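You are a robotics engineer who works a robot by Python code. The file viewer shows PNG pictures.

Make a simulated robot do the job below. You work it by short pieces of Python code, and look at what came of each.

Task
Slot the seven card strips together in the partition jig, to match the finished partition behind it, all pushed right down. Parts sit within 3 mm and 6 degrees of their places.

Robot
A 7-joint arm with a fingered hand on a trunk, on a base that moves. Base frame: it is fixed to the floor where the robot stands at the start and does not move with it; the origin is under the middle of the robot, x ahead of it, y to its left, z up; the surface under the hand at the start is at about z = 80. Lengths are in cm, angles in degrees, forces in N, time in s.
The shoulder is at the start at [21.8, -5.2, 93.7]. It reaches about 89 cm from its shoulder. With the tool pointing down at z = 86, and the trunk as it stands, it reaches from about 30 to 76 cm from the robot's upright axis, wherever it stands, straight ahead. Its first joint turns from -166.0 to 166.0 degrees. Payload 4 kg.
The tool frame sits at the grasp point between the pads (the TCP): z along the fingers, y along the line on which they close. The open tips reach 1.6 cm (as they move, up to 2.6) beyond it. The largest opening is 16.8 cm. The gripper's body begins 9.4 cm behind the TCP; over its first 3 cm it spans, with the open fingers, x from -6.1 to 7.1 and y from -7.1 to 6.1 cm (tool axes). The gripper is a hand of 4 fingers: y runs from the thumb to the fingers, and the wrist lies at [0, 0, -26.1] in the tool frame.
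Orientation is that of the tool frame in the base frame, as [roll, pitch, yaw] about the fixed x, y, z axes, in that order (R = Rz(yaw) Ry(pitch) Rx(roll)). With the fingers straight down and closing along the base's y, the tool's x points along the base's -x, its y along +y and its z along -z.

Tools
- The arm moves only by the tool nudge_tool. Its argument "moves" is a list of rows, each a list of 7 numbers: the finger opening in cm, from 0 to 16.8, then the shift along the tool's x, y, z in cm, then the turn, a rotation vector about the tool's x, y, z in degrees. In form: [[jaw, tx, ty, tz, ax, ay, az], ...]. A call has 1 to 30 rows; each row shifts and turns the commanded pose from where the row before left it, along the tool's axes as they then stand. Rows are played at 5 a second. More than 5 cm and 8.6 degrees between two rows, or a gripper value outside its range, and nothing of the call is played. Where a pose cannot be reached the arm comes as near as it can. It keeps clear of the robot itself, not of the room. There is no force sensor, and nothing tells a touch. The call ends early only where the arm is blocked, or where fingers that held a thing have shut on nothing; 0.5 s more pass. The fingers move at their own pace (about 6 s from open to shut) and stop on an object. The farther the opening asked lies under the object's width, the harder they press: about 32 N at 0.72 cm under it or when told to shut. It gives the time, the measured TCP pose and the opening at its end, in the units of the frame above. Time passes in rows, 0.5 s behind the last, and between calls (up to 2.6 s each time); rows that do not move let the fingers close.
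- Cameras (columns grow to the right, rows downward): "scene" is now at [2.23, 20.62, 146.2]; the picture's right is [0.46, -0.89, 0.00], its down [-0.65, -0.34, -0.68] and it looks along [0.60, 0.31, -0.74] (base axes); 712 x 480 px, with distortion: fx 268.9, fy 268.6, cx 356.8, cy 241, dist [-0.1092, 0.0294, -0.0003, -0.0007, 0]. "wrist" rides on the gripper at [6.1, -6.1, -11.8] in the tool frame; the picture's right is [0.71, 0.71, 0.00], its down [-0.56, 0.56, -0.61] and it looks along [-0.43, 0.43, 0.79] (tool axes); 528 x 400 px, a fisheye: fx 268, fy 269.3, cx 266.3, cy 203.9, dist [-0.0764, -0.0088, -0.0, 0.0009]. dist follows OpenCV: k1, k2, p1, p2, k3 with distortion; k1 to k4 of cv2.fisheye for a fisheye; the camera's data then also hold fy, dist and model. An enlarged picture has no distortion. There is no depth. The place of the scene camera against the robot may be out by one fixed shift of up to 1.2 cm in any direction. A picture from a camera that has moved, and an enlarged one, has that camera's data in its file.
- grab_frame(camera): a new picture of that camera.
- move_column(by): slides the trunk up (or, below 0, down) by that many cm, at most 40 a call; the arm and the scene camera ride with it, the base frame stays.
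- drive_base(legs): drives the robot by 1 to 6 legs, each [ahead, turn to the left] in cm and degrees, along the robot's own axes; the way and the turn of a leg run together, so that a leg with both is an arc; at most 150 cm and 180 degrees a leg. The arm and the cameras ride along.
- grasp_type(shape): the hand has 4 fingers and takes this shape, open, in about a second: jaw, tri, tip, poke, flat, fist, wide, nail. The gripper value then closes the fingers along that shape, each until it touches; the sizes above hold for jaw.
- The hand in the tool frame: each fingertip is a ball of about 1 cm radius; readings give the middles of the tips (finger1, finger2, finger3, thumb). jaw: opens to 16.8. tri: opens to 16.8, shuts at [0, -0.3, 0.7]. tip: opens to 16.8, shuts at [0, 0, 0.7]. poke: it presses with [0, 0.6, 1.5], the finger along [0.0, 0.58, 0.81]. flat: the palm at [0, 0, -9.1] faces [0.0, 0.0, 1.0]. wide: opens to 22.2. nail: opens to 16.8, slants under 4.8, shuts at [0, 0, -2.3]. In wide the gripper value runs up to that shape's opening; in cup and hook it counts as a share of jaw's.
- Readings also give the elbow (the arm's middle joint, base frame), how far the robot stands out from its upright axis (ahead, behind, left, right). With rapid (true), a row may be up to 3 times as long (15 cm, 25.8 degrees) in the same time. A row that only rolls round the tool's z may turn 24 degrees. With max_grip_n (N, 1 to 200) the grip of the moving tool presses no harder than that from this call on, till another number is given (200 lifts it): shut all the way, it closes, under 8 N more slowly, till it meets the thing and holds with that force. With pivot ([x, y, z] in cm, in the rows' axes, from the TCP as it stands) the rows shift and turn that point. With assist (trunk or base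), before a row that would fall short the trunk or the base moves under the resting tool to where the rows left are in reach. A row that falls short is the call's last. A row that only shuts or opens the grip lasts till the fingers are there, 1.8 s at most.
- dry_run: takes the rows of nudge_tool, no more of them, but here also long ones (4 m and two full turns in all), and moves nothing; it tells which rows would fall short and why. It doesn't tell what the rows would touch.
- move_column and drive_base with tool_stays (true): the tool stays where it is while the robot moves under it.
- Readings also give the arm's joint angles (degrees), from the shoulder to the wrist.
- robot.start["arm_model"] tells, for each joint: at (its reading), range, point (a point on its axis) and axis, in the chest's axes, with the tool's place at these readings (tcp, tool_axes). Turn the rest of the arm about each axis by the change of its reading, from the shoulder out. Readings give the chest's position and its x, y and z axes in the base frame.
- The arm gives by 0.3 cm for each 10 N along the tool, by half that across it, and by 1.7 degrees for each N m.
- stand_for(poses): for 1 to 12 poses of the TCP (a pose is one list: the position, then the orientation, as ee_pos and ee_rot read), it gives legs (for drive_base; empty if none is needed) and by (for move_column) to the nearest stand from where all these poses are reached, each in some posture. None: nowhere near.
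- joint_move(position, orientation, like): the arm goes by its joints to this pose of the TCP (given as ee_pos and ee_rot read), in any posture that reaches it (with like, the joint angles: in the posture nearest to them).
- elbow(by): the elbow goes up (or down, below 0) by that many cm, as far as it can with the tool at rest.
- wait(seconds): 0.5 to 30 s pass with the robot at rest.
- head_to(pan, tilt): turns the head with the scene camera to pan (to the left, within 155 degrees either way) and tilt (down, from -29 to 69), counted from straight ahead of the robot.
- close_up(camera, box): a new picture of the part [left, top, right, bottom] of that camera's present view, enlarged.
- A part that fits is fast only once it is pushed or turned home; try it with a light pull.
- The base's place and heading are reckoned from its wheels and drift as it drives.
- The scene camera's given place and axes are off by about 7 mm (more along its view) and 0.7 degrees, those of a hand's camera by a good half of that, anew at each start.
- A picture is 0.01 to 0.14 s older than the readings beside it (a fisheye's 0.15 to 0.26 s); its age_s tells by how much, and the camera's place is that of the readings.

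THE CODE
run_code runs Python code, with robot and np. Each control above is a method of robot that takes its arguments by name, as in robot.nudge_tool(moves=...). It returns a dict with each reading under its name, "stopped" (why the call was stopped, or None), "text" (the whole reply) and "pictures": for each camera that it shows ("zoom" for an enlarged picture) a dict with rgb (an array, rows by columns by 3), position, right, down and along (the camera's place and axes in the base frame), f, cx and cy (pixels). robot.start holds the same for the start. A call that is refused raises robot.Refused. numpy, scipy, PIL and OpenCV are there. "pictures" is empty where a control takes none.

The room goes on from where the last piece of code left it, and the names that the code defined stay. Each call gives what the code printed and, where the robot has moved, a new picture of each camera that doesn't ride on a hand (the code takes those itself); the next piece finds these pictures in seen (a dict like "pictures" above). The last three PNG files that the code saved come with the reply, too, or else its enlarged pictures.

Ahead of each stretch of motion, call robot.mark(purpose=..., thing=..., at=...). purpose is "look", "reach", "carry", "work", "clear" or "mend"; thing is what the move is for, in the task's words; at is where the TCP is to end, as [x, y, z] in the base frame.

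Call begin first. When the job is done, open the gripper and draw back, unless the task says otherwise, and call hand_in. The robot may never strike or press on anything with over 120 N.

Request:
begin()

```text
The code runs in /workdir/runs/start0.
clock: 0.0
ee_pos: [45.66, 3.11, 113.53]
ee_rot: [-180.0, 0.0, 180.0]
width: 16.78
shape: jaw
fingertips: [[9.34, -0.02, 0.66], [0.04, 9.3, 0.68], [-9.31, -0.02, 0.59], [-0.03, -9.31, 0.69]]
joint angles: [18.1, -37.4, -10.5, 84.1, 0.1, 106.4, -70.8]
elbow: [20.5, -5.73, 128.09]
trunk travel left (down, up): [-50.1, 8.9]
robot x, y, heading: [-0.14, 0.24, -0.2]
stands out: [56.1, 25.5, 26.7, 26.7]
chest position: [-0.0, -0.17, 101.61]
chest axes: [[1.0, 0.0, 0.0], [0.0, 1.0, 0.0], [0.0, 0.0, 1.0]]
head pan, tilt: [27.6, 47.5]
at 0 s; pictures: scene
```

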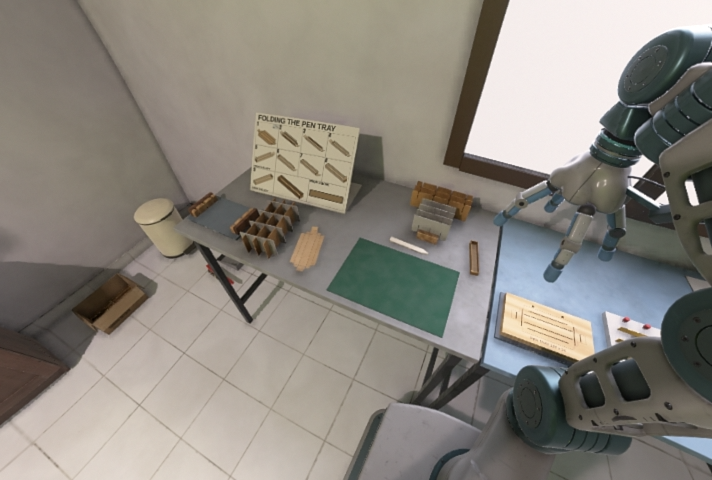

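```python
print(robot.start.keys())
print(robot.start['arm_model'])
print(robot.start['text'])
r=robot.close_up(camera='scene',box=[170,170,330,280])
print(r['text'])
r=robot.close_up(camera='scene',box=[380,165,500,285])
r=robot.grab_frame(camera='wrist')
from PIL import Image
Image.fromarray(r['pictures']['wrist']['rgb']).save('w.png')
print({k:v for k,v in r['pictures']['wrist'].items() if k!='rgb'})
```

```text
dict_keys(['stopped', 'text', 'clock', 'ee_pos', 'ee_rot', 'width', 'shape', 'fingertips', 'joint angles', 'elbow', 'trunk travel left (down, up)', 'robot x, y, heading', 'stands out', 'chest position', 'chest axes', 'head pan, tilt', 'pictures', 'arm_model'])
{'at': [18.08, -37.37, -10.51, 84.15, 0.06, 106.36, -70.78], 'range': [[-164.0, 164.0], [-135.0, 135.0], [-84.0, 118.0], [2.0, 147.0], [-84.0, 84.0], [-115.0, 115.0], [-172.0, 172.0]], 'point': [[6.0, 0.0, -15.97], [21.78, -5.16, -7.97], [21.78, -5.16, 0.01], [20.6, -5.57, 26.45], [38.8, 0.8, 35.86], [45.59, 3.17, 37.97], [45.59, 3.17, 30.97]], 'axis': [[0.0, 0.0, -1.0], [0.0, 0.0, -1.0], [-0.3303, 0.9439, 0.0], [-0.3303, 0.9439, 0.0], [0.2659, 0.0931, -0.9595], [-0.3294, 0.9442, 0.0003], [-0.0001, 0.0003, -1.0]], 'slides': [False, False, False, False, False, False, False], 'tcp': [45.58, 3.17, 11.89], 'tool_axes': [[-1.0, -0.0001, 0.0001], [-0.0001, 1.0, 0.0003], [-0.0001, 0.0003, -1.0]]}
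clock: 0.0
ee_pos: [45.66, 3.11, 113.53]
ee_rot: [-180.0, 0.0, 180.0]
width: 16.78
shape: jaw
fingertips: [[9.34, -0.02, 0.66], [0.04, 9.3, 0.68], [-9.31, -0.02, 0.59], [-0.03, -9.31, 0.69]]
joint angles: [18.1, -37.4, -10.5, 84.1, 0.1, 106.4, -70.8]
elbow: [20.5, -5.73, 128.09]
trunk travel left (down, up): [-50.1, 8.9]
robot x, y, heading: [-0.14, 0.24, -0.2]
stands out: [56.1, 25.5, 26.7, 26.7]
chest position: [-0.0, -0.17, 101.61]
chest axes: [[1.0, 0.0, 0.0], [0.0, 1.0, 0.0], [0.0, 0.0, 1.0]]
head pan, tilt: [27.6, 47.5]
4.13 times; it has an f, cx and cy of its own
{'position': array([ 39.52,  -2.94, 125.37]), 'right': array([-0.7079,  0.7063,  0.0008]), 'down': array([0.5575, 0.5582, 0.6145]), 'along': array([ 0.4336,  0.4354, -0.7889]), 'f': 268.0, 'cx': 266.3, 'cy': 203.9, 'fy': 269.3, 'dist': array([-0.0764, -0.0088, -0.    ,  0.0009]), 'model': 'fisheye', 'age_s': 0.16}
at 0 s; pictures: w.png
```

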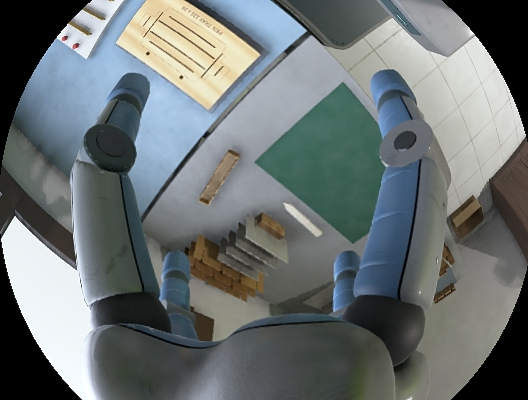

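```python
def zoom(box,name,cam='scene'):
    r=robot.close_up(camera=cam,box=box)
    p=r['pictures']['zoom']
    Image.fromarray(p['rgb']).save(name)
    return p
z1=zoom([180,175,320,275],'z1.png')
z2=zoom([395,170,495,250],'z2.png')
print({k:v for k,v in z2.items() if k!='rgb'}, z2['rgb'].shape)
z3=zoom([170,200,310,320],'z3.png','wrist')
```

```text
{'position': array([  2.23,  20.62, 146.2 ]), 'right': array([ 0.4637, -0.886 ,  0.    ]), 'down': array([-0.6532, -0.3419, -0.6756]), 'along': array([ 0.5986,  0.3132, -0.7373]), 'f': 1557.4, 'cx': -170.3, 'cy': 427.0, 'age_s': 0.091} (481, 712, 3)
at 0 s; pictures: z1.png, z2.png, z3.png
```

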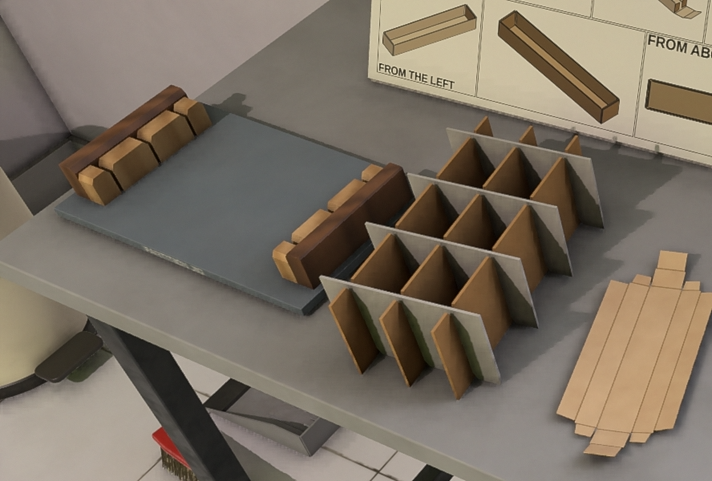

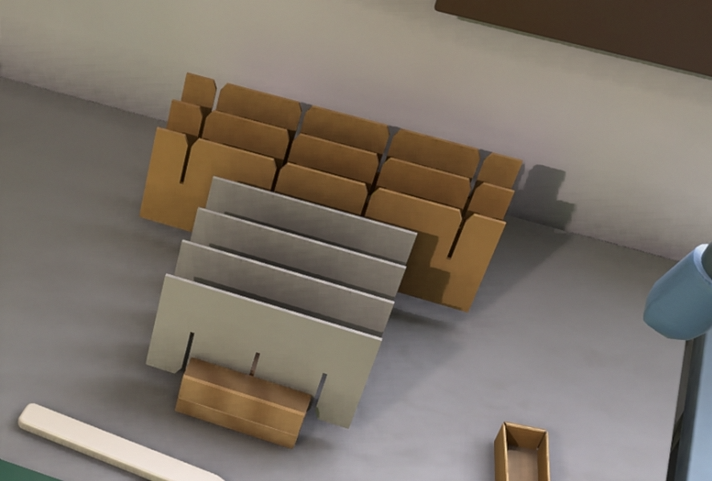

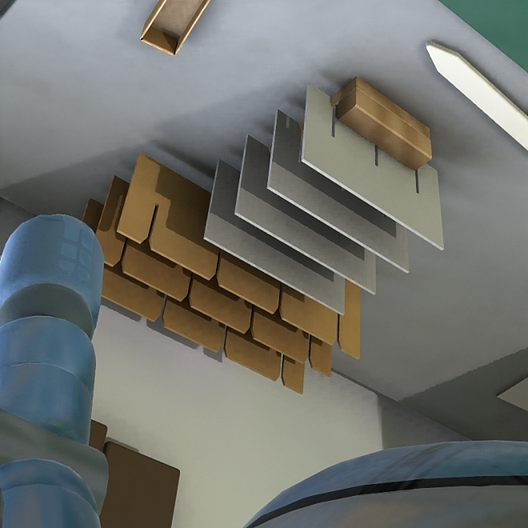

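```python
import cv2
from scipy.spatial.transform import Rotation as Rot
np.set_printoptions(precision=2,suppress=True,linewidth=160)
def ray(p,u,v):
    fx=p['f'];fy=p.get('fy',fx)
    if 'dist' in p:
        K=np.array([[fx,0,p['cx']],[0,fy,p['cy']],[0,0,1]])
        pt=np.array([[[u,v]]],float)
        if p.get('model')=='fisheye': xy=cv2.fisheye.undistortPoints(pt,K,np.array(p['dist'],float))[0,0]
        else: xy=cv2.undistortPointsIter(pt,K,np.array(p['dist'],float),None,None,(3,100,1e-9))[0,0]
    else: xy=[(u-p['cx'])/fx,(v-p['cy'])/fy]
    d=xy[0]*np.array(p['right'])+xy[1]*np.array(p['down'])+np.array(p['along'])
    return np.array(p['position'],float),d/np.linalg.norm(d)
def onz(p,u,v,z):
    o,d=ray(p,u,v); return o+d*(z-o[2])/d[2]
def tri(*obs):
    A=np.zeros((3,3));b=np.zeros(3);rs=[ray(*o) for o in obs]
    for o,d in rs:
        M=np.eye(3)-np.outer(d,d);A+=M;b+=M@o
    x=np.linalg.solve(A,b)
    return x,[round(float(np.linalg.norm(np.cross(x-o,d))),2) for o,d in rs]
def proj(p,X):
    X=np.atleast_2d(np.array(X,float))-p['position']
    c=np.stack([X@p['right'],X@p['down'],X@p['along']],1)
    fx=p['f'];fy=p.get('fy',fx)
    K=np.array([[fx,0,p['cx']],[0,fy,p['cy']],[0,0,1]])
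    if 'dist' in p:
        if p.get('model')=='fisheye': return cv2.fisheye.projectPoints(c[:,None],np.zeros(3),np.zeros(3),K,np.array(p['dist'],float))[0][:,0]
        return cv2.projectPoints(c,np.zeros(3),np.zeros(3),K,np.array(p['dist'],float))[0][:,0]
    return c[:,:2]/c[:,2:]*[fx,fy]+[p['cx'],p['cy']]
for a,b in [((165,274),(443,249)),((381,338),(301,159)),((182,240),(408,271)),((394,302),(267,188)),((198,208),(374,293)),((405,266),(235,213)),((213,177),(342,315)),((417,233),(204,238)),((157,127),(359,358)),((505,222),(117,232)),((349,428),(308,85))]:
    print(tri((z2,*a),(z3,*b)))
print('jig')
for uv in [(56,210),(229,113),(303,311)]: print(onz(z1,*uv,81))
print('model')
for uv in [(361,374),(410,386),(460,399),(500,381),(538,327),(572,275),(604,227)]: print(onz(z1,*uv,80))
s0=robot.start['pictures']['scene']
print('table')
for uv in [(177,229),(480,361),(497,210),(250,167)]: print(onz(s0,*uv,80))
```

```text
(array([69.71, 34.38, 86.51]), [0.26, 0.26])
(array([70.58, 22.14, 86.1 ]), [0.33, 0.33])
(array([73.1 , 34.52, 86.39]), [0.26, 0.26])
(array([73.94, 22.26, 86.1 ]), [0.23, 0.23])
(array([76.59, 34.7 , 86.24]), [0.21, 0.21])
(array([77.42, 22.46, 85.95]), [0.26, 0.26])
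(array([80.07, 34.89, 86.16]), [0.14, 0.14])
(array([80.82, 22.56, 85.9 ]), [0.2, 0.2])
(array([83.06, 39.58, 86.25]), [0.19, 0.19])
(array([84.78, 18.16, 85.58]), [0.15, 0.15])
(array([70.42, 22.09, 79.03]), [0.28, 0.28])
jig
[ 35.92 109.66  81.  ]
[ 50.98 107.06  81.  ]
[36.89 84.62 81.  ]
model
[34.83 77.56 80.  ]
[35.59 73.78 80.  ]
[36.3  69.94 80.  ]
[38.85 68.53 80.  ]
[44.14 69.34 80.  ]
[49.57 70.36 80.  ]
[55.   71.33 80.  ]
table
[ 30.78 109.69  80.  ]
[34.64  3.55 80.  ]
[95.55  8.21 80.  ]
[ 74.21 113.9   80.  ]
at 0 s; pictures: none, as the robot has not moved
```

```python
a=zoom([330,280,630,480],'z1.png')
b=zoom([470,110,690,300],'z2.png')
c=zoom([160,200,500,430],'z3.png')
poses=[[91,29.5,86,180,0,135],[91,29.5,97,180,0,135],[70,28,86,180,0,135],[44,104,88,180,0,225],[44,104,97,180,0,225],[44,88,88,180,0,225],[48,96,88,180,0,135]]
print(robot.stand_for(poses=poses))
```

```text
{'stopped': None, 'text': 'legs: None\nby: None', 'legs': None, 'by': None, 'pictures': {}}
at 0 s; pictures: scene, z1.png, z2.png, z3.png
```

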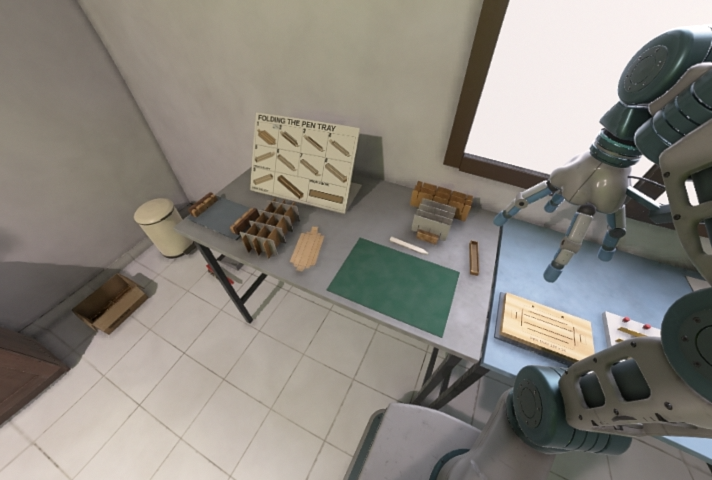

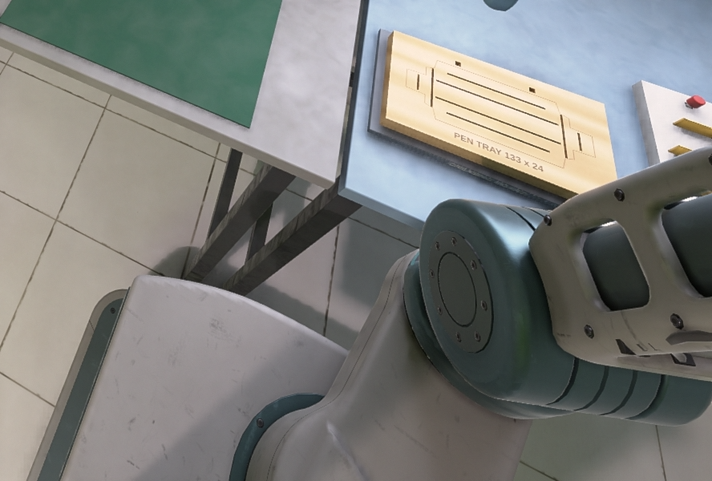

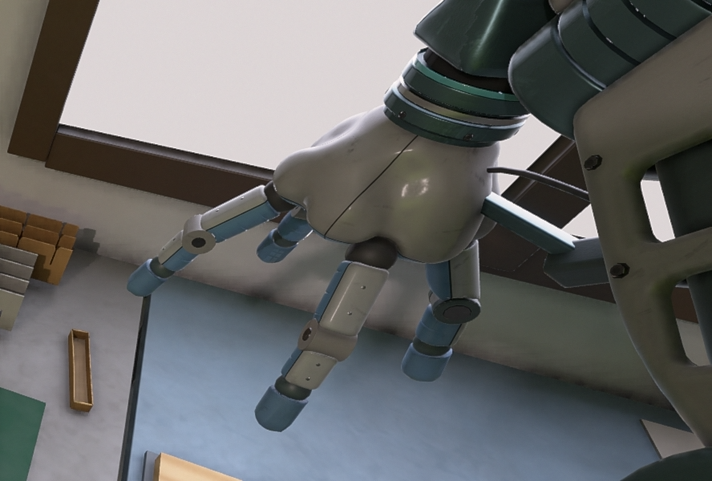

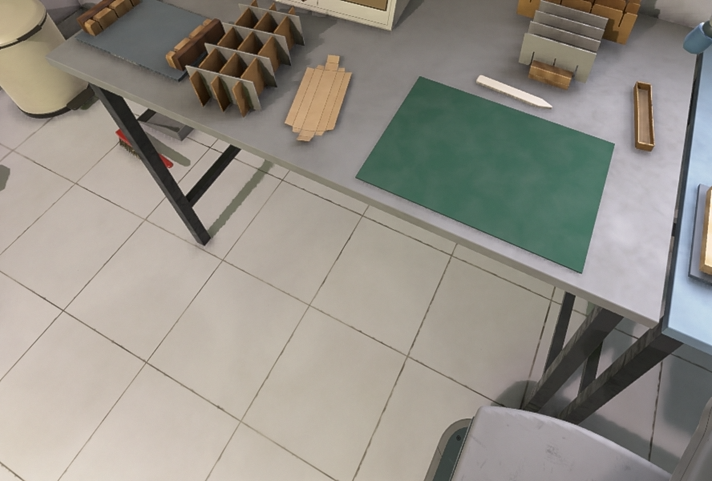

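```python
for ps in [poses[0:1],poses[0:2],poses[2:3],[[80.5,29,86,180,0,135]],[[84,29,86,180,0,135]],[[87.5,29,86,180,0,135]],poses[3:5],poses[6:7],[poses[2],poses[6]],[poses[2],poses[3]],[[80.5,29,86,180,0,135],poses[6]],[poses[0],poses[6]]]:
    print(ps,robot.stand_for(poses=ps)['text'].replace('\n',' '))
print('legs',onz(c,206,243,0),onz(a,190,280,0),onz(a,228,292,0))
for z in [20,30,40,50,60,70,75]:
    print(z,onz(a,135,277,z),onz(a,240,296,z),onz(a,345,350,z),onz(a,62,480,z),'| rim',onz(a,100,298,z),onz(a,28,480,z))
```

```text
[[91, 29.5, 86, 180, 0, 135]] legs: [[0.0, 45.0], [53.03, 0.0], [0.0, -30.0]] by: -20.0
[[91, 29.5, 86, 180, 0, 135], [91, 29.5, 97, 180, 0, 135]] legs: None by: None
[[70, 28, 86, 180, 0, 135]] legs: [[0.0, 63.4], [16.77, 0.0], [0.0, -63.4]] by: 0.0
[[80.5, 29, 86, 180, 0, 135]] legs: [[0.0, 51.3], [48.02, 0.0], [0.0, -51.3]] by: -20.0
[[84, 29, 86, 180, 0, 135]] legs: [[0.0, 51.3], [48.02, 0.0], [0.0, -51.3]] by: -20.0
[[87.5, 29, 86, 180, 0, 135]] legs: [[0.0, 45.0], [53.03, 0.0], [0.0, -30.0]] by: -20.0
[[44, 104, 88, 180, 0, 225], [44, 104, 97, 180, 0, 225]] legs: [[0.0, -90.0], [-75.0, 0.0], [0.0, 90.0]] by: 0.0
[[48, 96, 88, 180, 0, 135]] legs: [[0.0, 82.9], [60.47, 0.0], [0.0, -82.9]] by: 0.0
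[[70, 28, 86, 180, 0, 135], [48, 96, 88, 180, 0, 135]] legs: [[0.0, 81.9], [53.03, 0.0], [0.0, -66.9]] by: 0.0
[[70, 28, 86, 180, 0, 135], [44, 104, 88, 180, 0, 225]] legs: [[0.0, 82.9], [60.47, 0.0], [0.0, -67.9]] by: 0.0
[[80.5, 29, 86, 180, 0, 135], [48, 96, 88, 180, 0, 135]] legs: [[0.0, 76.0], [61.85, 0.0], [0.0, -76.0]] by: -10.0
[[91, 29.5, 86, 180, 0, 135], [48, 96, 88, 180, 0, 135]] legs: [[0.0, 54.5], [64.52, 0.0], [0.0, -39.5]] by: -20.0
legs [ 34.33 107.79   0.  ] [38.05  7.98  0.  ] [39.74 -0.06  0.  ]
20 [28.77 19.12 20.  ] [35.03  0.6  20.  ] [ 35.73 -18.09  20.  ] [-1.98 18.64 20.  ] | rim [22.65 23.59 20.  ] [-4.46 23.38 20.  ]
30 [26.67 19.24 30.  ] [32.43  2.19 30.  ] [ 33.07 -15.02  30.  ] [-1.65 18.79 30.  ] | rim [21.03 23.35 30.  ] [-3.93 23.16 30.  ]
40 [24.57 19.36 40.  ] [29.83  3.78 40.  ] [ 30.42 -11.96  40.  ] [-1.31 18.95 40.  ] | rim [19.41 23.12 40.  ] [-3.4  22.94 40.  ]
50 [22.46 19.48 50.  ] [27.23  5.36 50.  ] [27.76 -8.89 50.  ] [-0.98 19.11 50.  ] | rim [17.79 22.88 50.  ] [-2.87 22.72 50.  ]
60 [20.36 19.6  60.  ] [24.63  6.95 60.  ] [25.11 -5.82 60.  ] [-0.65 19.26 60.  ] | rim [16.18 22.65 60.  ] [-2.34 22.5  60.  ]
70 [18.26 19.72 70.  ] [22.03  8.53 70.  ] [22.45 -2.75 70.  ] [-0.31 19.42 70.  ] | rim [14.56 22.41 70.  ] [-1.81 22.29 70.  ]
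75 [17.2  19.78 75.  ] [20.74  9.33 75.  ] [21.13 -1.22 75.  ] [-0.15 19.5  75.  ] | rim [13.75 22.29 75.  ] [-1.55 22.18 75.  ]
at 0 s; pictures: scene
```

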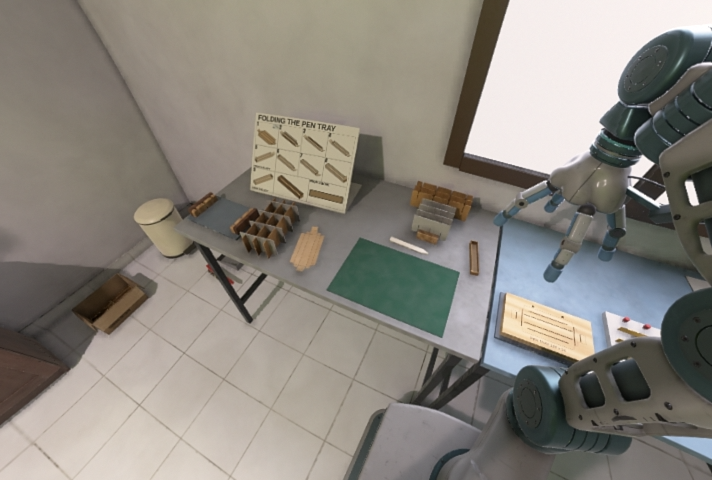

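```python
for uv in [(0,77),(150,118),(570,232),(660,251)]: print('wall foot',onz(z2,*uv,80),onz(z2,*uv,79))
for uv in [(157,127),(505,222),(172,99),(514,191),(187,72),(523,161)]: print('top',onz(z2,*uv,86),onz(z2,*uv,87))
for z in [86,97]:
  for R_ in [70,72,74,75,76,77,78]:
    t=robot.dry_run(moves=[[16.8,-(R_-45.66),-3.11,113.53-z,0,0,0]])['text']
    print(z,R_,t.replace('\n',' | ')[:400])
d=zoom([400,100,560,260],'z1.png')
e=zoom([20,170,300,400],'z2.png','wrist')
```

```text
wall foot [92.25 53.77 80.  ] [93.61 54.27 79.  ]
wall foot [92.61 42.44 80.  ] [93.97 42.77 79.  ]
wall foot [93.59 14.01 80.  ] [94.97 13.91 79.  ]
wall foot [94.34  8.55 80.  ] [95.73  8.37 79.  ]
top [83.72 39.74 86.  ] [82.37 39.42 87.  ]
top [84.46 18.21 86.  ] [83.09 18.25 87.  ]
top [87.02 39.89 86.  ] [85.61 39.57 87.  ]
top [87.69 18.32 86.  ] [86.27 18.36 87.  ]
top [90.35 40.01 86.  ] [88.89 39.69 87.  ]
top [90.95 18.41 86.  ] [89.48 18.45 87.  ]
86 70 every row is in reach | fingertips at the last pose, as now bent (base frame): [[60.6, 0.1, 85.3], [69.9, 9.4, 85.3], [79.2, 0.1, 85.3], [69.9, -9.2, 85.3]]
86 72 every row is in reach | fingertips at the last pose, as now bent (base frame): [[62.6, 0.1, 85.3], [71.9, 9.4, 85.3], [81.2, 0.1, 85.3], [71.9, -9.2, 85.3]]
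86 74 every row is in reach | fingertips at the last pose, as now bent (base frame): [[64.6, 0.1, 85.3], [73.9, 9.4, 85.3], [83.2, 0.1, 85.3], [73.9, -9.2, 85.3]]
86 75 every row is in reach | fingertips at the last pose, as now bent (base frame): [[65.6, 0.1, 85.3], [74.9, 9.4, 85.3], [84.2, 0.1, 85.3], [74.9, -9.2, 85.3]]
86 76 every row is in reach | fingertips at the last pose, as now bent (base frame): [[66.6, 0.1, 85.3], [75.9, 9.4, 85.3], [85.2, 0.1, 85.3], [75.9, -9.2, 85.3]]
86 77 every row is in reach | fingertips at the last pose, as now bent (base frame): [[67.6, 0.1, 85.3], [76.9, 9.4, 85.3], [86.2, 0.1, 85.3], [76.9, -9.2, 85.3]]
86 78 would fall short: row 1 (row 1: the arm can't take that pose from this posture; short by 1.3 cm and 0.0 degrees; no clear posture reaches the last pose from here; it does with the base 10.0 cm ahead and 0.0 to the left; it does with the tool turned by [11.0, -11.0, 0.0] degrees about the base axes; with assist the robot looks for a place from which the rows are in reach) | fingertips at the last p
97 70 every row is in reach | fingertips at the last pose, as now bent (base frame): [[60.6, 0.1, 96.3], [69.9, 9.4, 96.3], [79.2, 0.1, 96.3], [69.9, -9.2, 96.3]]
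97 72 every row is in reach | fingertips at the last pose, as now bent (base frame): [[62.6, 0.1, 96.3], [71.9, 9.4, 96.3], [81.2, 0.1, 96.3], [71.9, -9.2, 96.3]]
97 74 every row is in reach | fingertips at the last pose, as now bent (base frame): [[64.6, 0.1, 96.3], [73.9, 9.4, 96.3], [83.2, 0.1, 96.3], [73.9, -9.2, 96.3]]
97 75 would fall short: row 1 (row 1: the arm can't take that pose from this posture; short by 1.7 cm and 0.0 degrees; the last pose is in reach with the trunk moved by 5.0 cm; with assist the robot looks for a place from which the rows are in reach) | fingertips at the last pose, as now bent (base frame): [[65.6, 0.1, 96.3], [74.9, 9.4, 96.3], [84.2, 0.1, 96.3], [74.9, -9.2, 96.3]]
97 76 would fall short: row 1 (row 1: the arm can't take that pose from this posture; short by 3.2 cm and 0.0 degrees; no clear posture reaches the last pose from here; it does with the base 10.0 cm ahead and 0.0 to the left; it does with the tool turned by [0.0, -15.0, 0.0] degrees about the base axes; with assist the robot looks for a place from which the rows are in reach) | fingertips at the last po
97 77 would fall short: row 1 (row 1: the arm can't take that pose from this posture; short by 4.6 cm and 0.0 degrees; no clear posture reaches the last pose from here; it does with the base 10.0 cm ahead and 0.0 to the left; it does with the tool turned by [0.0, -15.0, 0.0] degrees about the base axes; with assist the robot looks for a place from which the rows are in reach) | fingertips at the last po
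97 78 would fall short: row 1 (row 1: the arm can't take that pose from this posture; short by 6.1 cm and 0.0 degrees; no clear posture reaches the last pose from here; it does with the base 10.0 cm ahead and 0.0 to the left; it does with the tool turned by [0.0, -15.0, 0.0] degrees about the base axes; with assist the robot looks for a place from which the rows are in reach) | fingertips at the last po
at 0 s; pictures: scene, z1.png, z2.png
```

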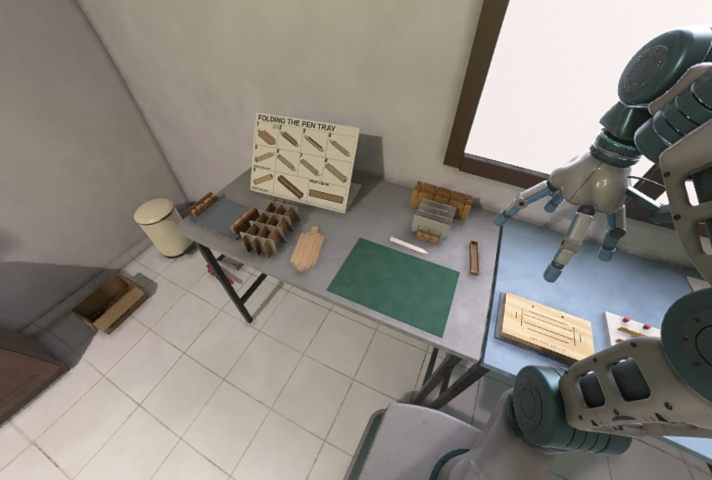

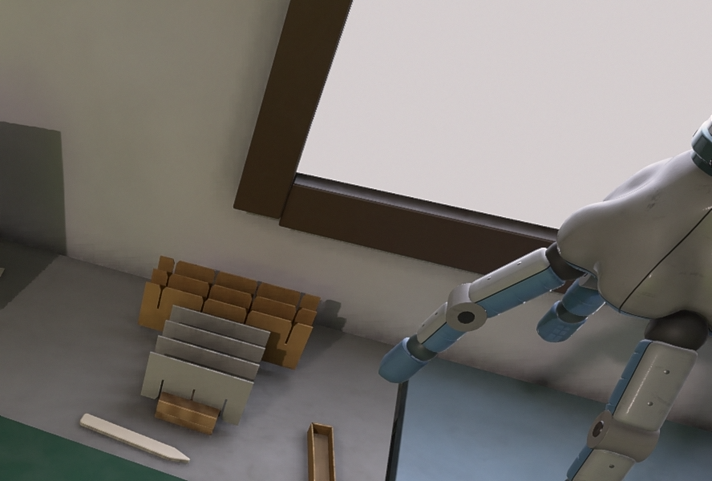

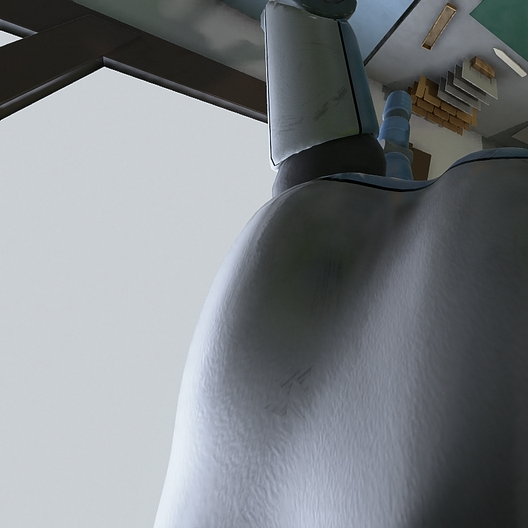

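```python
print(tri((d,234,208),(z3,179,470)))
print(tri((d,281,225),(z3,106,426)))
f1=zoom([435,140,495,200],'z1.png')
f2=zoom([175,285,255,345],'z2.png','wrist')
f3=zoom([320,110,420,220],'z3.png')
```

```text
(array([94.53, 32.58, 93.19]), [0.0, 0.0])
(array([95.12, 26.28, 92.1 ]), [0.05, 0.05])
at 0 s; pictures: z1.png, z2.png, z3.png
```

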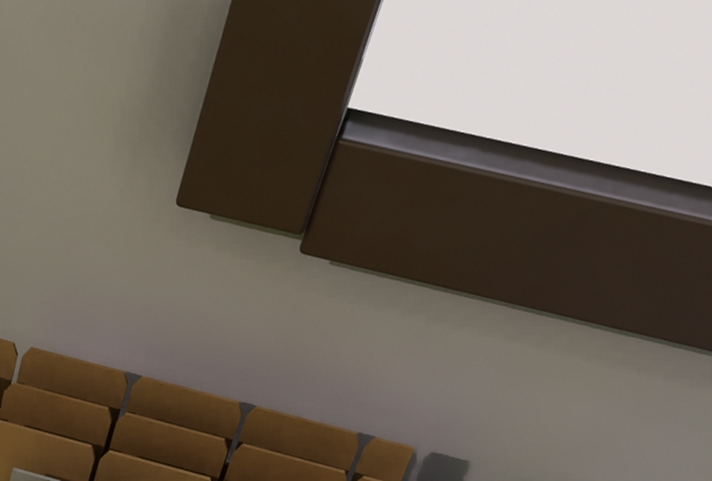

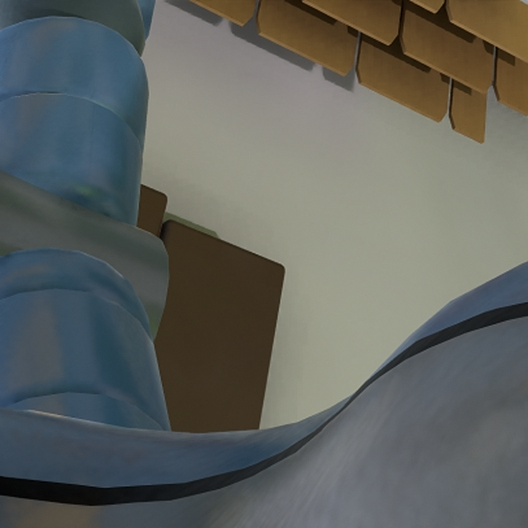

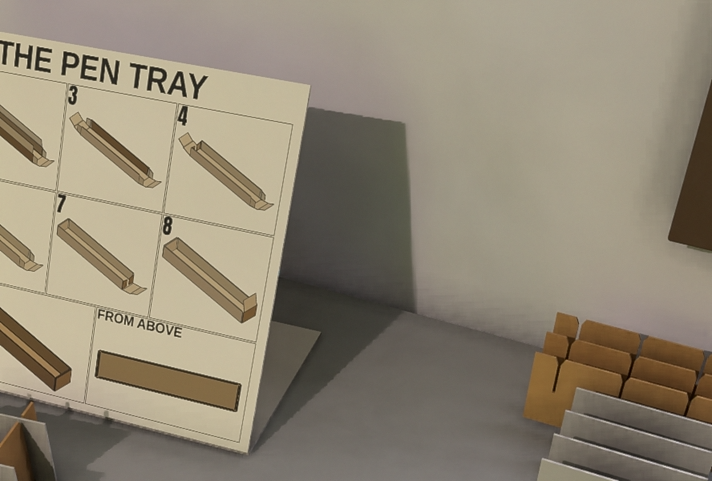

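```python
g1=zoom([260,0,500,130],'z1.png','wrist')
g2=zoom([340,380,560,480],'z2.png')
g3=zoom([560,10,712,170],'z3.png')
print(proj(s0,[[6,0,85.6],[21.78,-5.16,93.6],[21.78,-5.16,101.6]]), proj(g2,[[6,0,85.6],[6,6,85.6]]))
```

```text
[[476.3  513.01]
 [541.3  423.53]
 [569.65 415.52]] [[439.21 578.81]
 [323.85 501.87]]
at 0 s; pictures: z1.png, z2.png, z3.png
```

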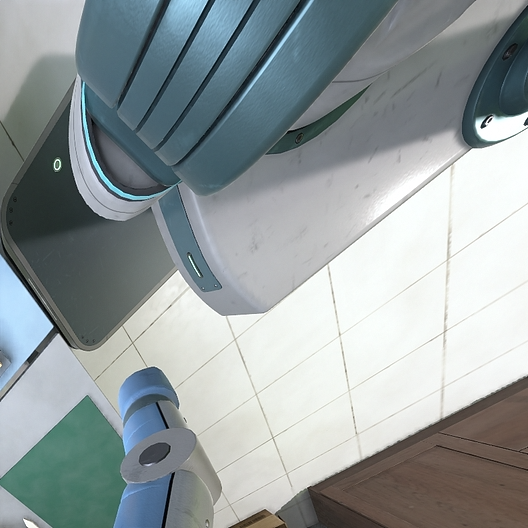

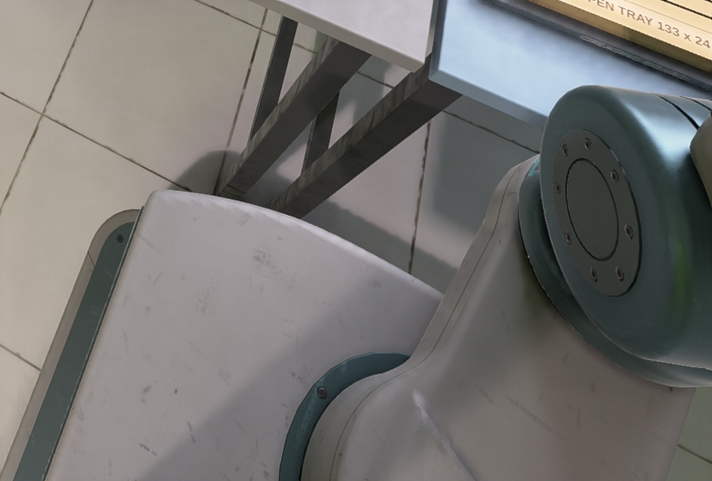

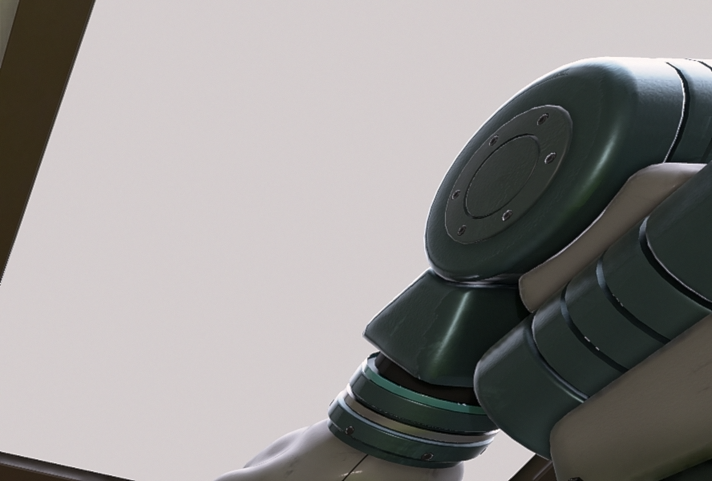

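```python
print('plate corner',tri((g2,152,193),(g1,264,313)))
print('screw',tri((g2,323,392),(g1,299,138)))
print('base corner',tri((g2,100,228),(g1,95,348)))
for z in [70,74,76,78,80]: print(z,onz(g1,223,315,z),onz(g1,190,287,z),onz(g1,155,212,z))
for z in [20,25,30]: print('base',z,onz(g1,78,349,z),onz(g1,3,240,z),onz(g1,175,268,z))
for uv in [(177,229),(260,266),(340,301),(420,336),(478,359)]: print(onz(s0,*uv,79.3))
print('table corner', tri((g2,422,64),(g1,58,333)))
```

```text
plate corner (array([15.02, 19.46, 84.35]), [0.4, 0.4])
screw (array([10.24,  6.69, 85.31]), [0.47, 0.47])
base corner (array([21.31, 22.93, 20.31]), [0.76, 0.76])
70 [11.31 22.07 70.  ] [14.05 14.33 70.  ] [14.65  2.55 70.  ]
74 [13.35 20.26 74.  ] [15.89 13.08 74.  ] [16.45  2.16 74.  ]
76 [14.37 19.36 76.  ] [16.81 12.46 76.  ] [17.35  1.96 76.  ]
78 [15.39 18.45 78.  ] [17.73 11.84 78.  ] [18.25  1.76 78.  ]
80 [16.4  17.55 80.  ] [18.65 11.21 80.  ] [19.15  1.56 80.  ]
base 20 [25.29 18.33 20.  ] [ 25.69 -18.58  20.  ] [-7.31 22.37 20.  ]
base 25 [25.97 17.32 25.  ] [ 26.35 -17.84  25.  ] [-5.09 21.17 25.  ]
base 30 [26.64 16.31 30.  ] [ 27.  -17.1  30. ] [-2.87 19.97 30.  ]
[ 31.08 110.63  79.3 ]
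[32.92 71.09 79.3 ]
[34.03 42.59 79.3 ]
[34.55 19.06 79.3 ]
[35.27  3.94 79.3 ]
table corner (array([34.59,  3.17, 79.05]), [0.64, 0.64])
at 0 s; pictures: none, as the robot has not moved
```

```python
print('sign bottom',onz(s0,250,192,79.3),onz(s0,346,213,79.3))
for z in [98,102,106,110]: print(z,onz(s0,256,113,z),onz(s0,360,127,z))
def Rrpy(rpy): return Rot.from_euler('xyz',rpy,degrees=True)
def relrows(p0,R0,wps):
    rows=[]
    for w,p,R in wps:
        rows.append([float(w)]+list(R0.inv().apply(np.array(p)-p0))+list((R0.inv()*R).as_rotvec(degrees=True)))
        p0=np.array(p,float);R0=R
    return rows
def test(bx,by,h,dz,plist):
    Rb=Rot.from_euler('z',h,degrees=True)
    wps=[(2.5,Rb.inv().apply(np.array(p)-[bx,by,dz]),Rb.inv()*R) for p,R in plist]
    return robot.dry_run(moves=relrows(np.array(robot.start['ee_pos']),Rrpy(robot.start['ee_rot']),wps))['text']
RL=Rrpy([180,0,139]);RS=Rrpy([180,0,229]);RT=Rot.from_euler('y',-15,degrees=True)*RL
print(RT.apply([0,0,1]))
print(test(14,43.5,10,8,[([87.5,29,95],RL),([87.5,29,84],RL),([87.5,29,94],RL),([55,50,97],RL),([41,97,95],RL),([41,97,85],RL)]))
print(test(14,43.5,10,8,[([90.6,29,95],RT),([90.6,29,84],RT),([87.5,29,94],RT),([55,50,97],RL),([49,97,95],RL),([49,97,85],RL)]))
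print(test(14,43.5,10,8,[([80.5,29,95],RL),([80.5,29,84],RL),([80.5,29,94],RL),([55,50,97],RL),([45,106,96],RS),([45,106,85],RS)]))
```

```text
sign bottom [ 60.46 101.1   79.3 ] [67.26 59.2  79.3 ]
98 [ 90.97 119.64  98.  ] [98.3  69.39 98.  ]
102 [ 83.61 111.42 102.  ] [ 90.32  65.34 102.  ]
106 [ 76.24 103.21 106.  ] [ 82.35  61.3  106.  ]
110 [ 68.88  94.99 110.  ] [ 74.38  57.25 110.  ]
[ 0.26  0.   -0.97]
every row is in reach
fingertips at the last pose, as now bent (base frame): [[29.9, 55.3, 76.3], [43.0, 53.9, 76.3], [41.7, 40.9, 76.3], [28.6, 42.2, 76.3]]
every row is in reach
fingertips at the last pose, as now bent (base frame): [[37.8, 53.9, 76.3], [50.9, 52.5, 76.3], [49.5, 39.5, 76.3], [36.4, 40.8, 76.3]]
every row is in reach
fingertips at the last pose, as now bent (base frame): [[34.1, 50.4, 76.3], [35.4, 63.5, 76.3], [48.5, 62.1, 76.3], [47.1, 49.0, 76.3]]
at 0 s; pictures: scene
```

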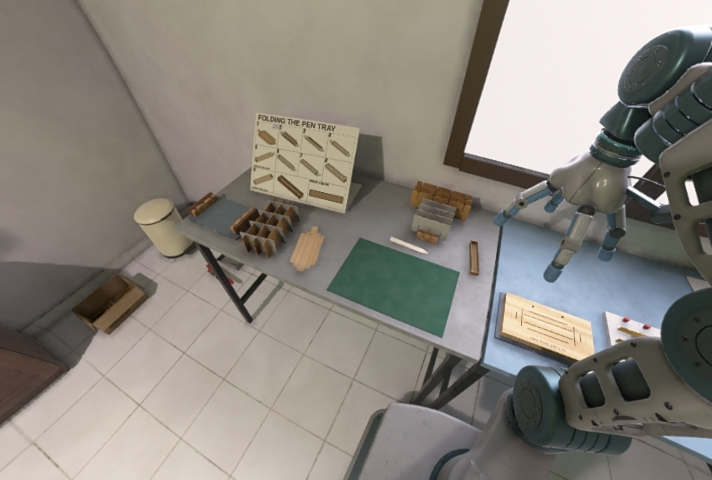

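```python
robot.mark(purpose='reach',thing='card strips in the rack',at=[58.4,54.5,121.5])
r=robot.move_column(by=8)
r=robot.drive_base(legs=[[0,90],[27.2,0],[23.0,-80]])
print(r['text'])
```

```text
clock: 10.7
ee_pos: [56.52, 56.44, 121.49]
ee_rot: [180.0, 0.0, -169.0]
width: 16.78
shape: jaw
fingertips: [[9.34, -0.02, 0.66], [0.04, 9.3, 0.68], [-9.31, -0.02, 0.59], [-0.03, -9.31, 0.69]]
joint angles: [18.1, -37.3, -10.5, 84.1, 0.1, 106.4, -70.8]
elbow: [33.51, 43.04, 136.12]
trunk travel left (down, up): [-58.0, 1.0]
robot x, y, heading: [12.28, 44.61, 11.0]
stands out: [56.0, 25.5, 26.7, 26.7]
chest position: [12.55, 44.63, 109.68]
chest axes: [[0.982, 0.1887, 0.0002], [-0.1887, 0.982, -0.0002], [-0.0002, 0.0002, 1.0]]
head pan, tilt: [27.6, 47.5]
at 11 s; pictures: scene
```

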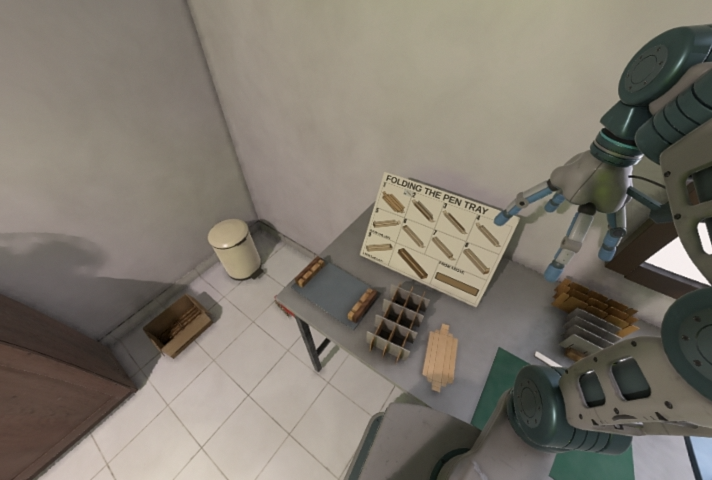

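```python
st1=r
s1=seen['scene']
h1=zoom([288,252,388,330],'z1.png')
h2=zoom([345,275,455,370],'z2.png')
w1=robot.grab_frame(camera='wrist')['pictures']['wrist']
Image.fromarray(w1['rgb']).resize((1056,800),Image.LANCZOS).save('w.png')
print(s1['position'],w1['position'])
```

```text
[ 10.72  65.22 154.15] [ 51.74  49.17 133.38]
at 11 s; pictures: z1.png, z2.png, w.png
```

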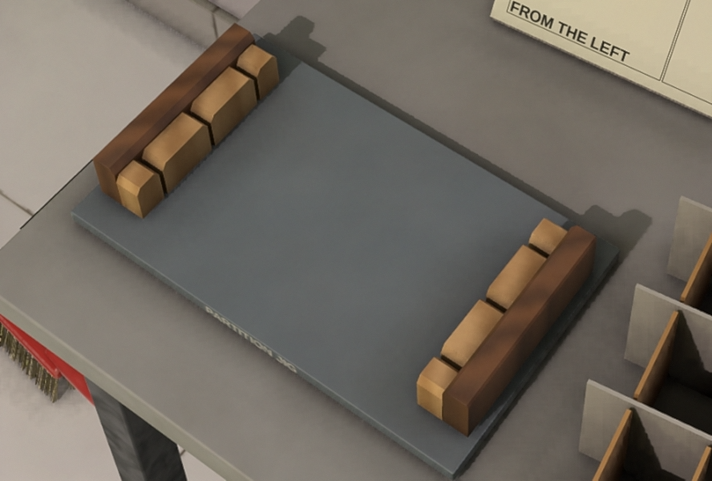

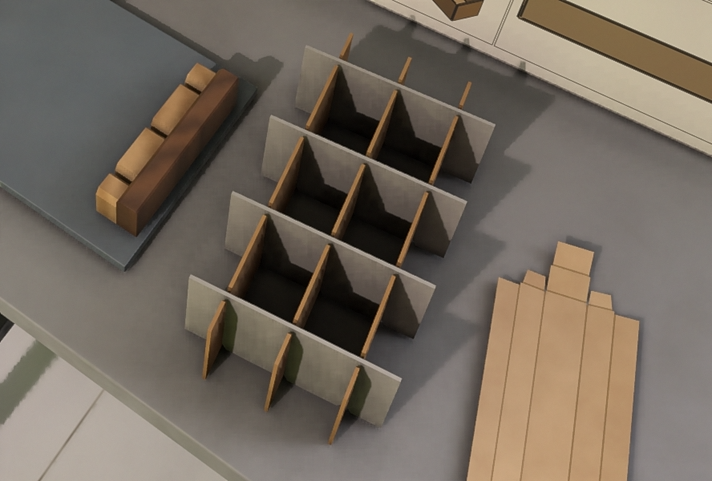

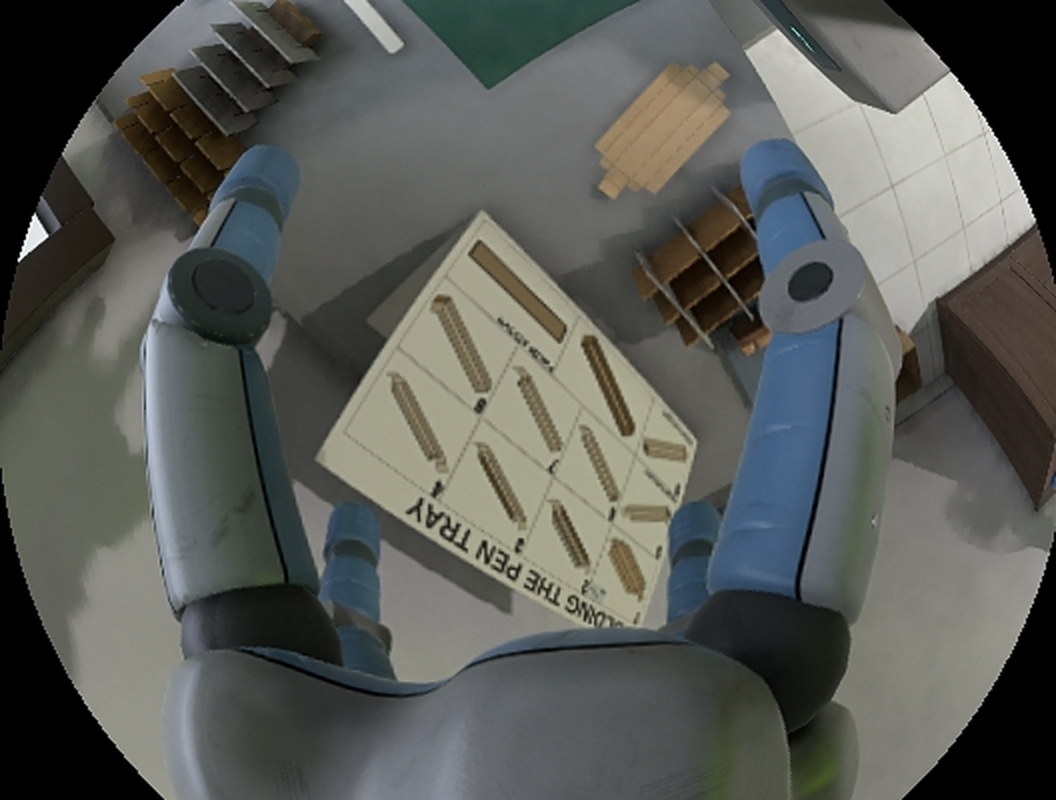

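```python
k1=zoom([545,270,650,362],'z1.png')
k2=zoom([50,0,170,120],'z2.png','wrist')
k3=zoom([280,20,400,190],'z3.png','wrist')
```

```text
at 11 s; pictures: z1.png, z2.png, z3.png
```

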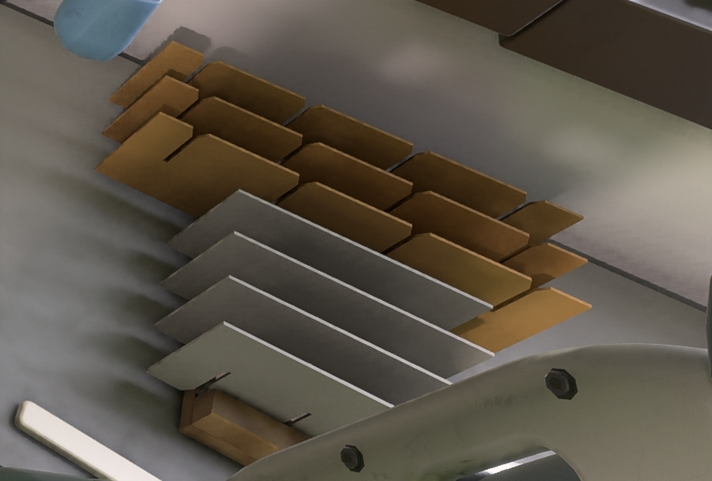

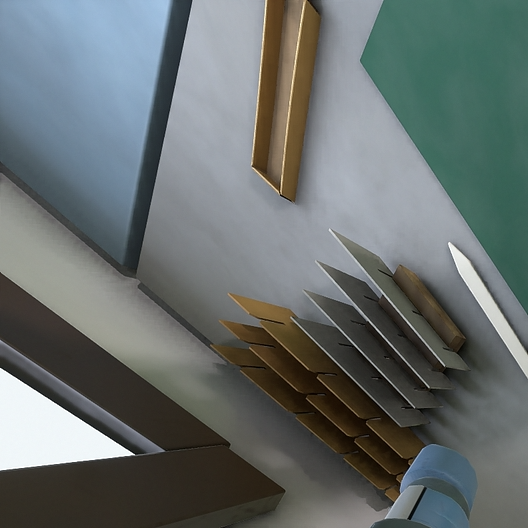

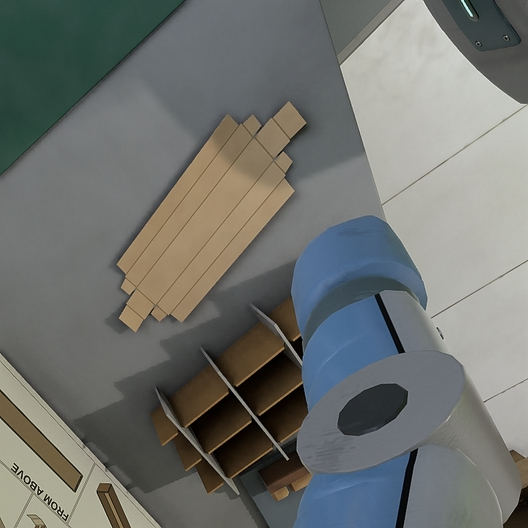

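```python
for a_,b_ in [((591,306),(228,293)),((587,260),(219,321)),((583,217),(211,346)),((492,306),(292,318)),((494,354),(304,290)),((499,38),(230,446)),((147,370),(468,368)),((155,323),(455,387))]:
    print(tri((k1,*a_),(k2,*b_)))
for uv in [(161,112),(166,75),(172,41),(591,306),(587,260),(583,217),(225,323),(231,276),(236,232),(241,190)]: print(onz(k1,*uv,86))
print('edge',onz(k3,320,0,79.3),onz(k3,384,220,79.3))
print('blank',tri((h2,559,241),(k3,136,333)),tri((h2,594,251),(k3,119,318)),tri((h2,495,124),(k3,155,387)),tri((h2,467,202),(k3,201,347)),tri((h2,271,116),(k3,287,460)))
print('jig',[onz(h1,*uv,80) for uv in [(72,213),(453,474),(619,250)]])
print('jig by two stands',tri((h1,72,213),(z1,56,210)),tri((h1,453,474),(z1,303,311)))
```

```text
(array([79.19, 21.36, 90.54]), [0.91, 0.91])
(array([82.35, 21.5 , 90.48]), [0.92, 0.92])
(array([85.28, 21.75, 90.58]), [0.93, 0.93])
(array([76.56, 25.04, 89.75]), [0.86, 0.86])
(array([73.3 , 24.97, 89.94]), [0.85, 0.85])
(array([89.11, 29.36, 96.36]), [0.97, 0.97])
(array([67.68, 35.29, 81.22]), [1.0, 1.0])
(array([70.61, 35.68, 81.75]), [1.0, 1.0])
[82.48 40.64 86.  ]
[85.74 40.9  86.  ]
[88.94 41.08 86.  ]
[83.48 19.41 86.  ]
[86.78 19.61 86.  ]
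[90.01 19.81 86.  ]
[69.59 35.33 86.  ]
[72.91 35.5  86.  ]
[76.17 35.69 86.  ]
[79.44 35.88 86.  ]
edge [31.41 53.61 79.3 ] [30.87 69.98 79.3 ]
blank (array([53.14, 66.44, 80.39]), [0.56, 0.56]) (array([53.84, 64.45, 80.37]), [0.63, 0.63]) (array([54.42, 71.67, 84.41]), [1.82, 1.82]) (array([49.22, 70.68, 84.07]), [1.64, 1.64]) (array([46.39, 83.43, 86.05]), [0.43, 0.43])
jig [array([ 34.67, 111.62,  80.  ]), array([36.08, 86.51, 80.  ]), array([51.05, 87.38, 80.  ])]
jig by two stands (array([ 35.78, 111.83,  79.43]), [0.92, 0.92]) (array([37.21, 86.69, 78.89]), [0.74, 0.74])
at 11 s; pictures: none, as the robot has not moved
```

```python
import time
def pano(f=1000,xr=(-1.0,1.0),yr=(-1.0,0.55),step=110):
    base=robot.grab_frame(camera='wrist')['pictures']['wrist']
    W=int((xr[1]-xr[0])*f);H=int((yr[1]-yr[0])*f);cx=-xr[0]*f;cy=-yr[0]*f
    acc=np.zeros((H,W,3),np.float32);wt=np.zeros((H,W),np.float32)
    for top in np.linspace(0,335-step,4):
        for left in np.linspace(60,472-step,5):
            try: p=robot.close_up(camera='wrist',box=[int(left),int(top),int(left+step),int(top+step)])['pictures']['zoom']
            except robot.Refused as ex: print(ex);continue
            s=f/p['f'];M=np.array([[s,0,cx-s*p['cx']],[0,s,cy-s*p['cy']]])
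            h,w=p['rgb'].shape[:2]
            ww=np.outer(np.minimum(np.arange(h),np.arange(h)[::-1]),np.minimum(np.arange(w),np.arange(w)[::-1])).astype(np.float32)*(p['f']/1000)**2
            W_=cv2.warpAffine(ww,M,(W,H))
            acc+=cv2.warpAffine(p['rgb'].astype(np.float32),M,(W,H),flags=cv2.INTER_CUBIC,borderMode=cv2.BORDER_REPLICATE)*W_[...,None];wt+=W_
    rgb=np.clip(acc/np.maximum(wt,1e-6)[...,None],0,255).astype(np.uint8)
    return dict(rgb=rgb,f=f,cx=cx,cy=cy,position=p['position'],right=p['right'],down=p['down'],along=p['along'],raw=base)
def show(p,name,box=None,scale=1,gain=1,pts=None):
    im=p['rgb']
    if box is None: box=[0,0,im.shape[1],im.shape[0]]
    im=np.array(Image.fromarray(im).crop(box))
    im=np.clip(255*(im/255.)**(1/gain),0,255).astype(np.uint8)
    if scale!=1: im=cv2.resize(im,None,fx=scale,fy=scale,interpolation=cv2.INTER_AREA if scale<1 else cv2.INTER_CUBIC)
    if pts is not None:
        for u,v in pts: cv2.circle(im,(int(round((u-box[0]+.5)*scale-.5)),int(round((v-box[1]+.5)*scale-.5))),2,(255,0,0),-1)
    Image.fromarray(im).save(name)
S=dict(p=np.array(st1['ee_pos']),R=Rrpy(st1['ee_rot']),w=16.8,last=st1)
from scipy.interpolate import PchipInterpolator,CubicSpline
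from scipy.spatial.transform import Slerp
def plan(wps,vmax=4.0,wmax=7.0,w=None,ease=True):
    P=np.array([S['p']]+[np.array(x[0],float) for x in wps]);Rs=Rot.concatenate([S['R']]+[x[1] for x in wps])
    seg=[max(np.linalg.norm(P[i+1]-P[i])/vmax,np.degrees((Rs[i].inv()*Rs[i+1]).magnitude())/wmax,1e-3) for i in range(len(P)-1)]
    T=np.r_[0,np.cumsum(seg)];fp=PchipInterpolator(T,P);fr=Slerp(T,Rs)
    n=max(1,int(np.ceil(T[-1]-1e-6)))
    while True:
        v=np.ones(n)
        if ease and n>2:
            k=np.minimum(np.arange(n),np.arange(n)[::-1]);v=np.minimum(1,(k+1)/3)
        t=np.minimum(np.cumsum(v)/v.sum()*T[-1],T[-1])
        pts=[(S['w'] if w is None else w,fp(x),fr(x)) for x in t]
        rows=relrows(S['p'],S['R'],pts);A=np.array(rows)
        if np.linalg.norm(A[:,1:4],axis=1).max()<=min(4.9,vmax*1.2) and np.linalg.norm(A[:,4:],axis=1).max()<=8.4: break
        n+=1
    return rows,pts
def go(wps,vmax=4.0,wmax=7.0,w=None,ease=True,check=True,extra=0,**kw):
    rows,pts=plan(wps,vmax,wmax,w,ease)
    rows=[[float(x) for x in r_] for r_ in rows]+[[float(rows[-1][0]),0,0,0,0,0,0]]*extra
    assert len(rows)<=30,len(rows)
    if check:
        t=robot.dry_run(moves=rows)['text']
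        if not t.startswith('every row'): print(t);raise RuntimeError('reach')
    r=robot.nudge_tool(moves=rows,**kw)
    S.update(p=np.array(pts[-1][1]),R=pts[-1][2],w=pts[-1][0],last=r)
    rep(r);return r
def rep(r):
    print('t',r['clock'],'stopped',r['stopped'],'pos',r['ee_pos'],'rot',r['ee_rot'],'err',np.array(r['ee_pos'])-S['p'],(Rrpy(r['ee_rot'])*S['R'].inv()).as_rotvec(degrees=True),'w',r['width'],'\n  joints',r['joint angles'],'trunk',r['trunk travel left (down, up)'],'base',r['robot x, y, heading'],'\n  tips',r['fingertips'])
def Rd(yaw): return Rrpy([180,0,yaw])
V={}
def view(name):
    p=pano();p['ee']=(np.array(S['last']['ee_pos']),Rrpy(S['last']['ee_rot']));p['cmd']=(S['p'].copy(),S['R']);p['read']=S['last'];V[name]=p;return p
t0=time.time();p=view('v0');print(time.time()-t0)
show(p,'z1.png',scale=0.6)
```

```text
30.85559320449829
at 11 s; pictures: z1.png
```

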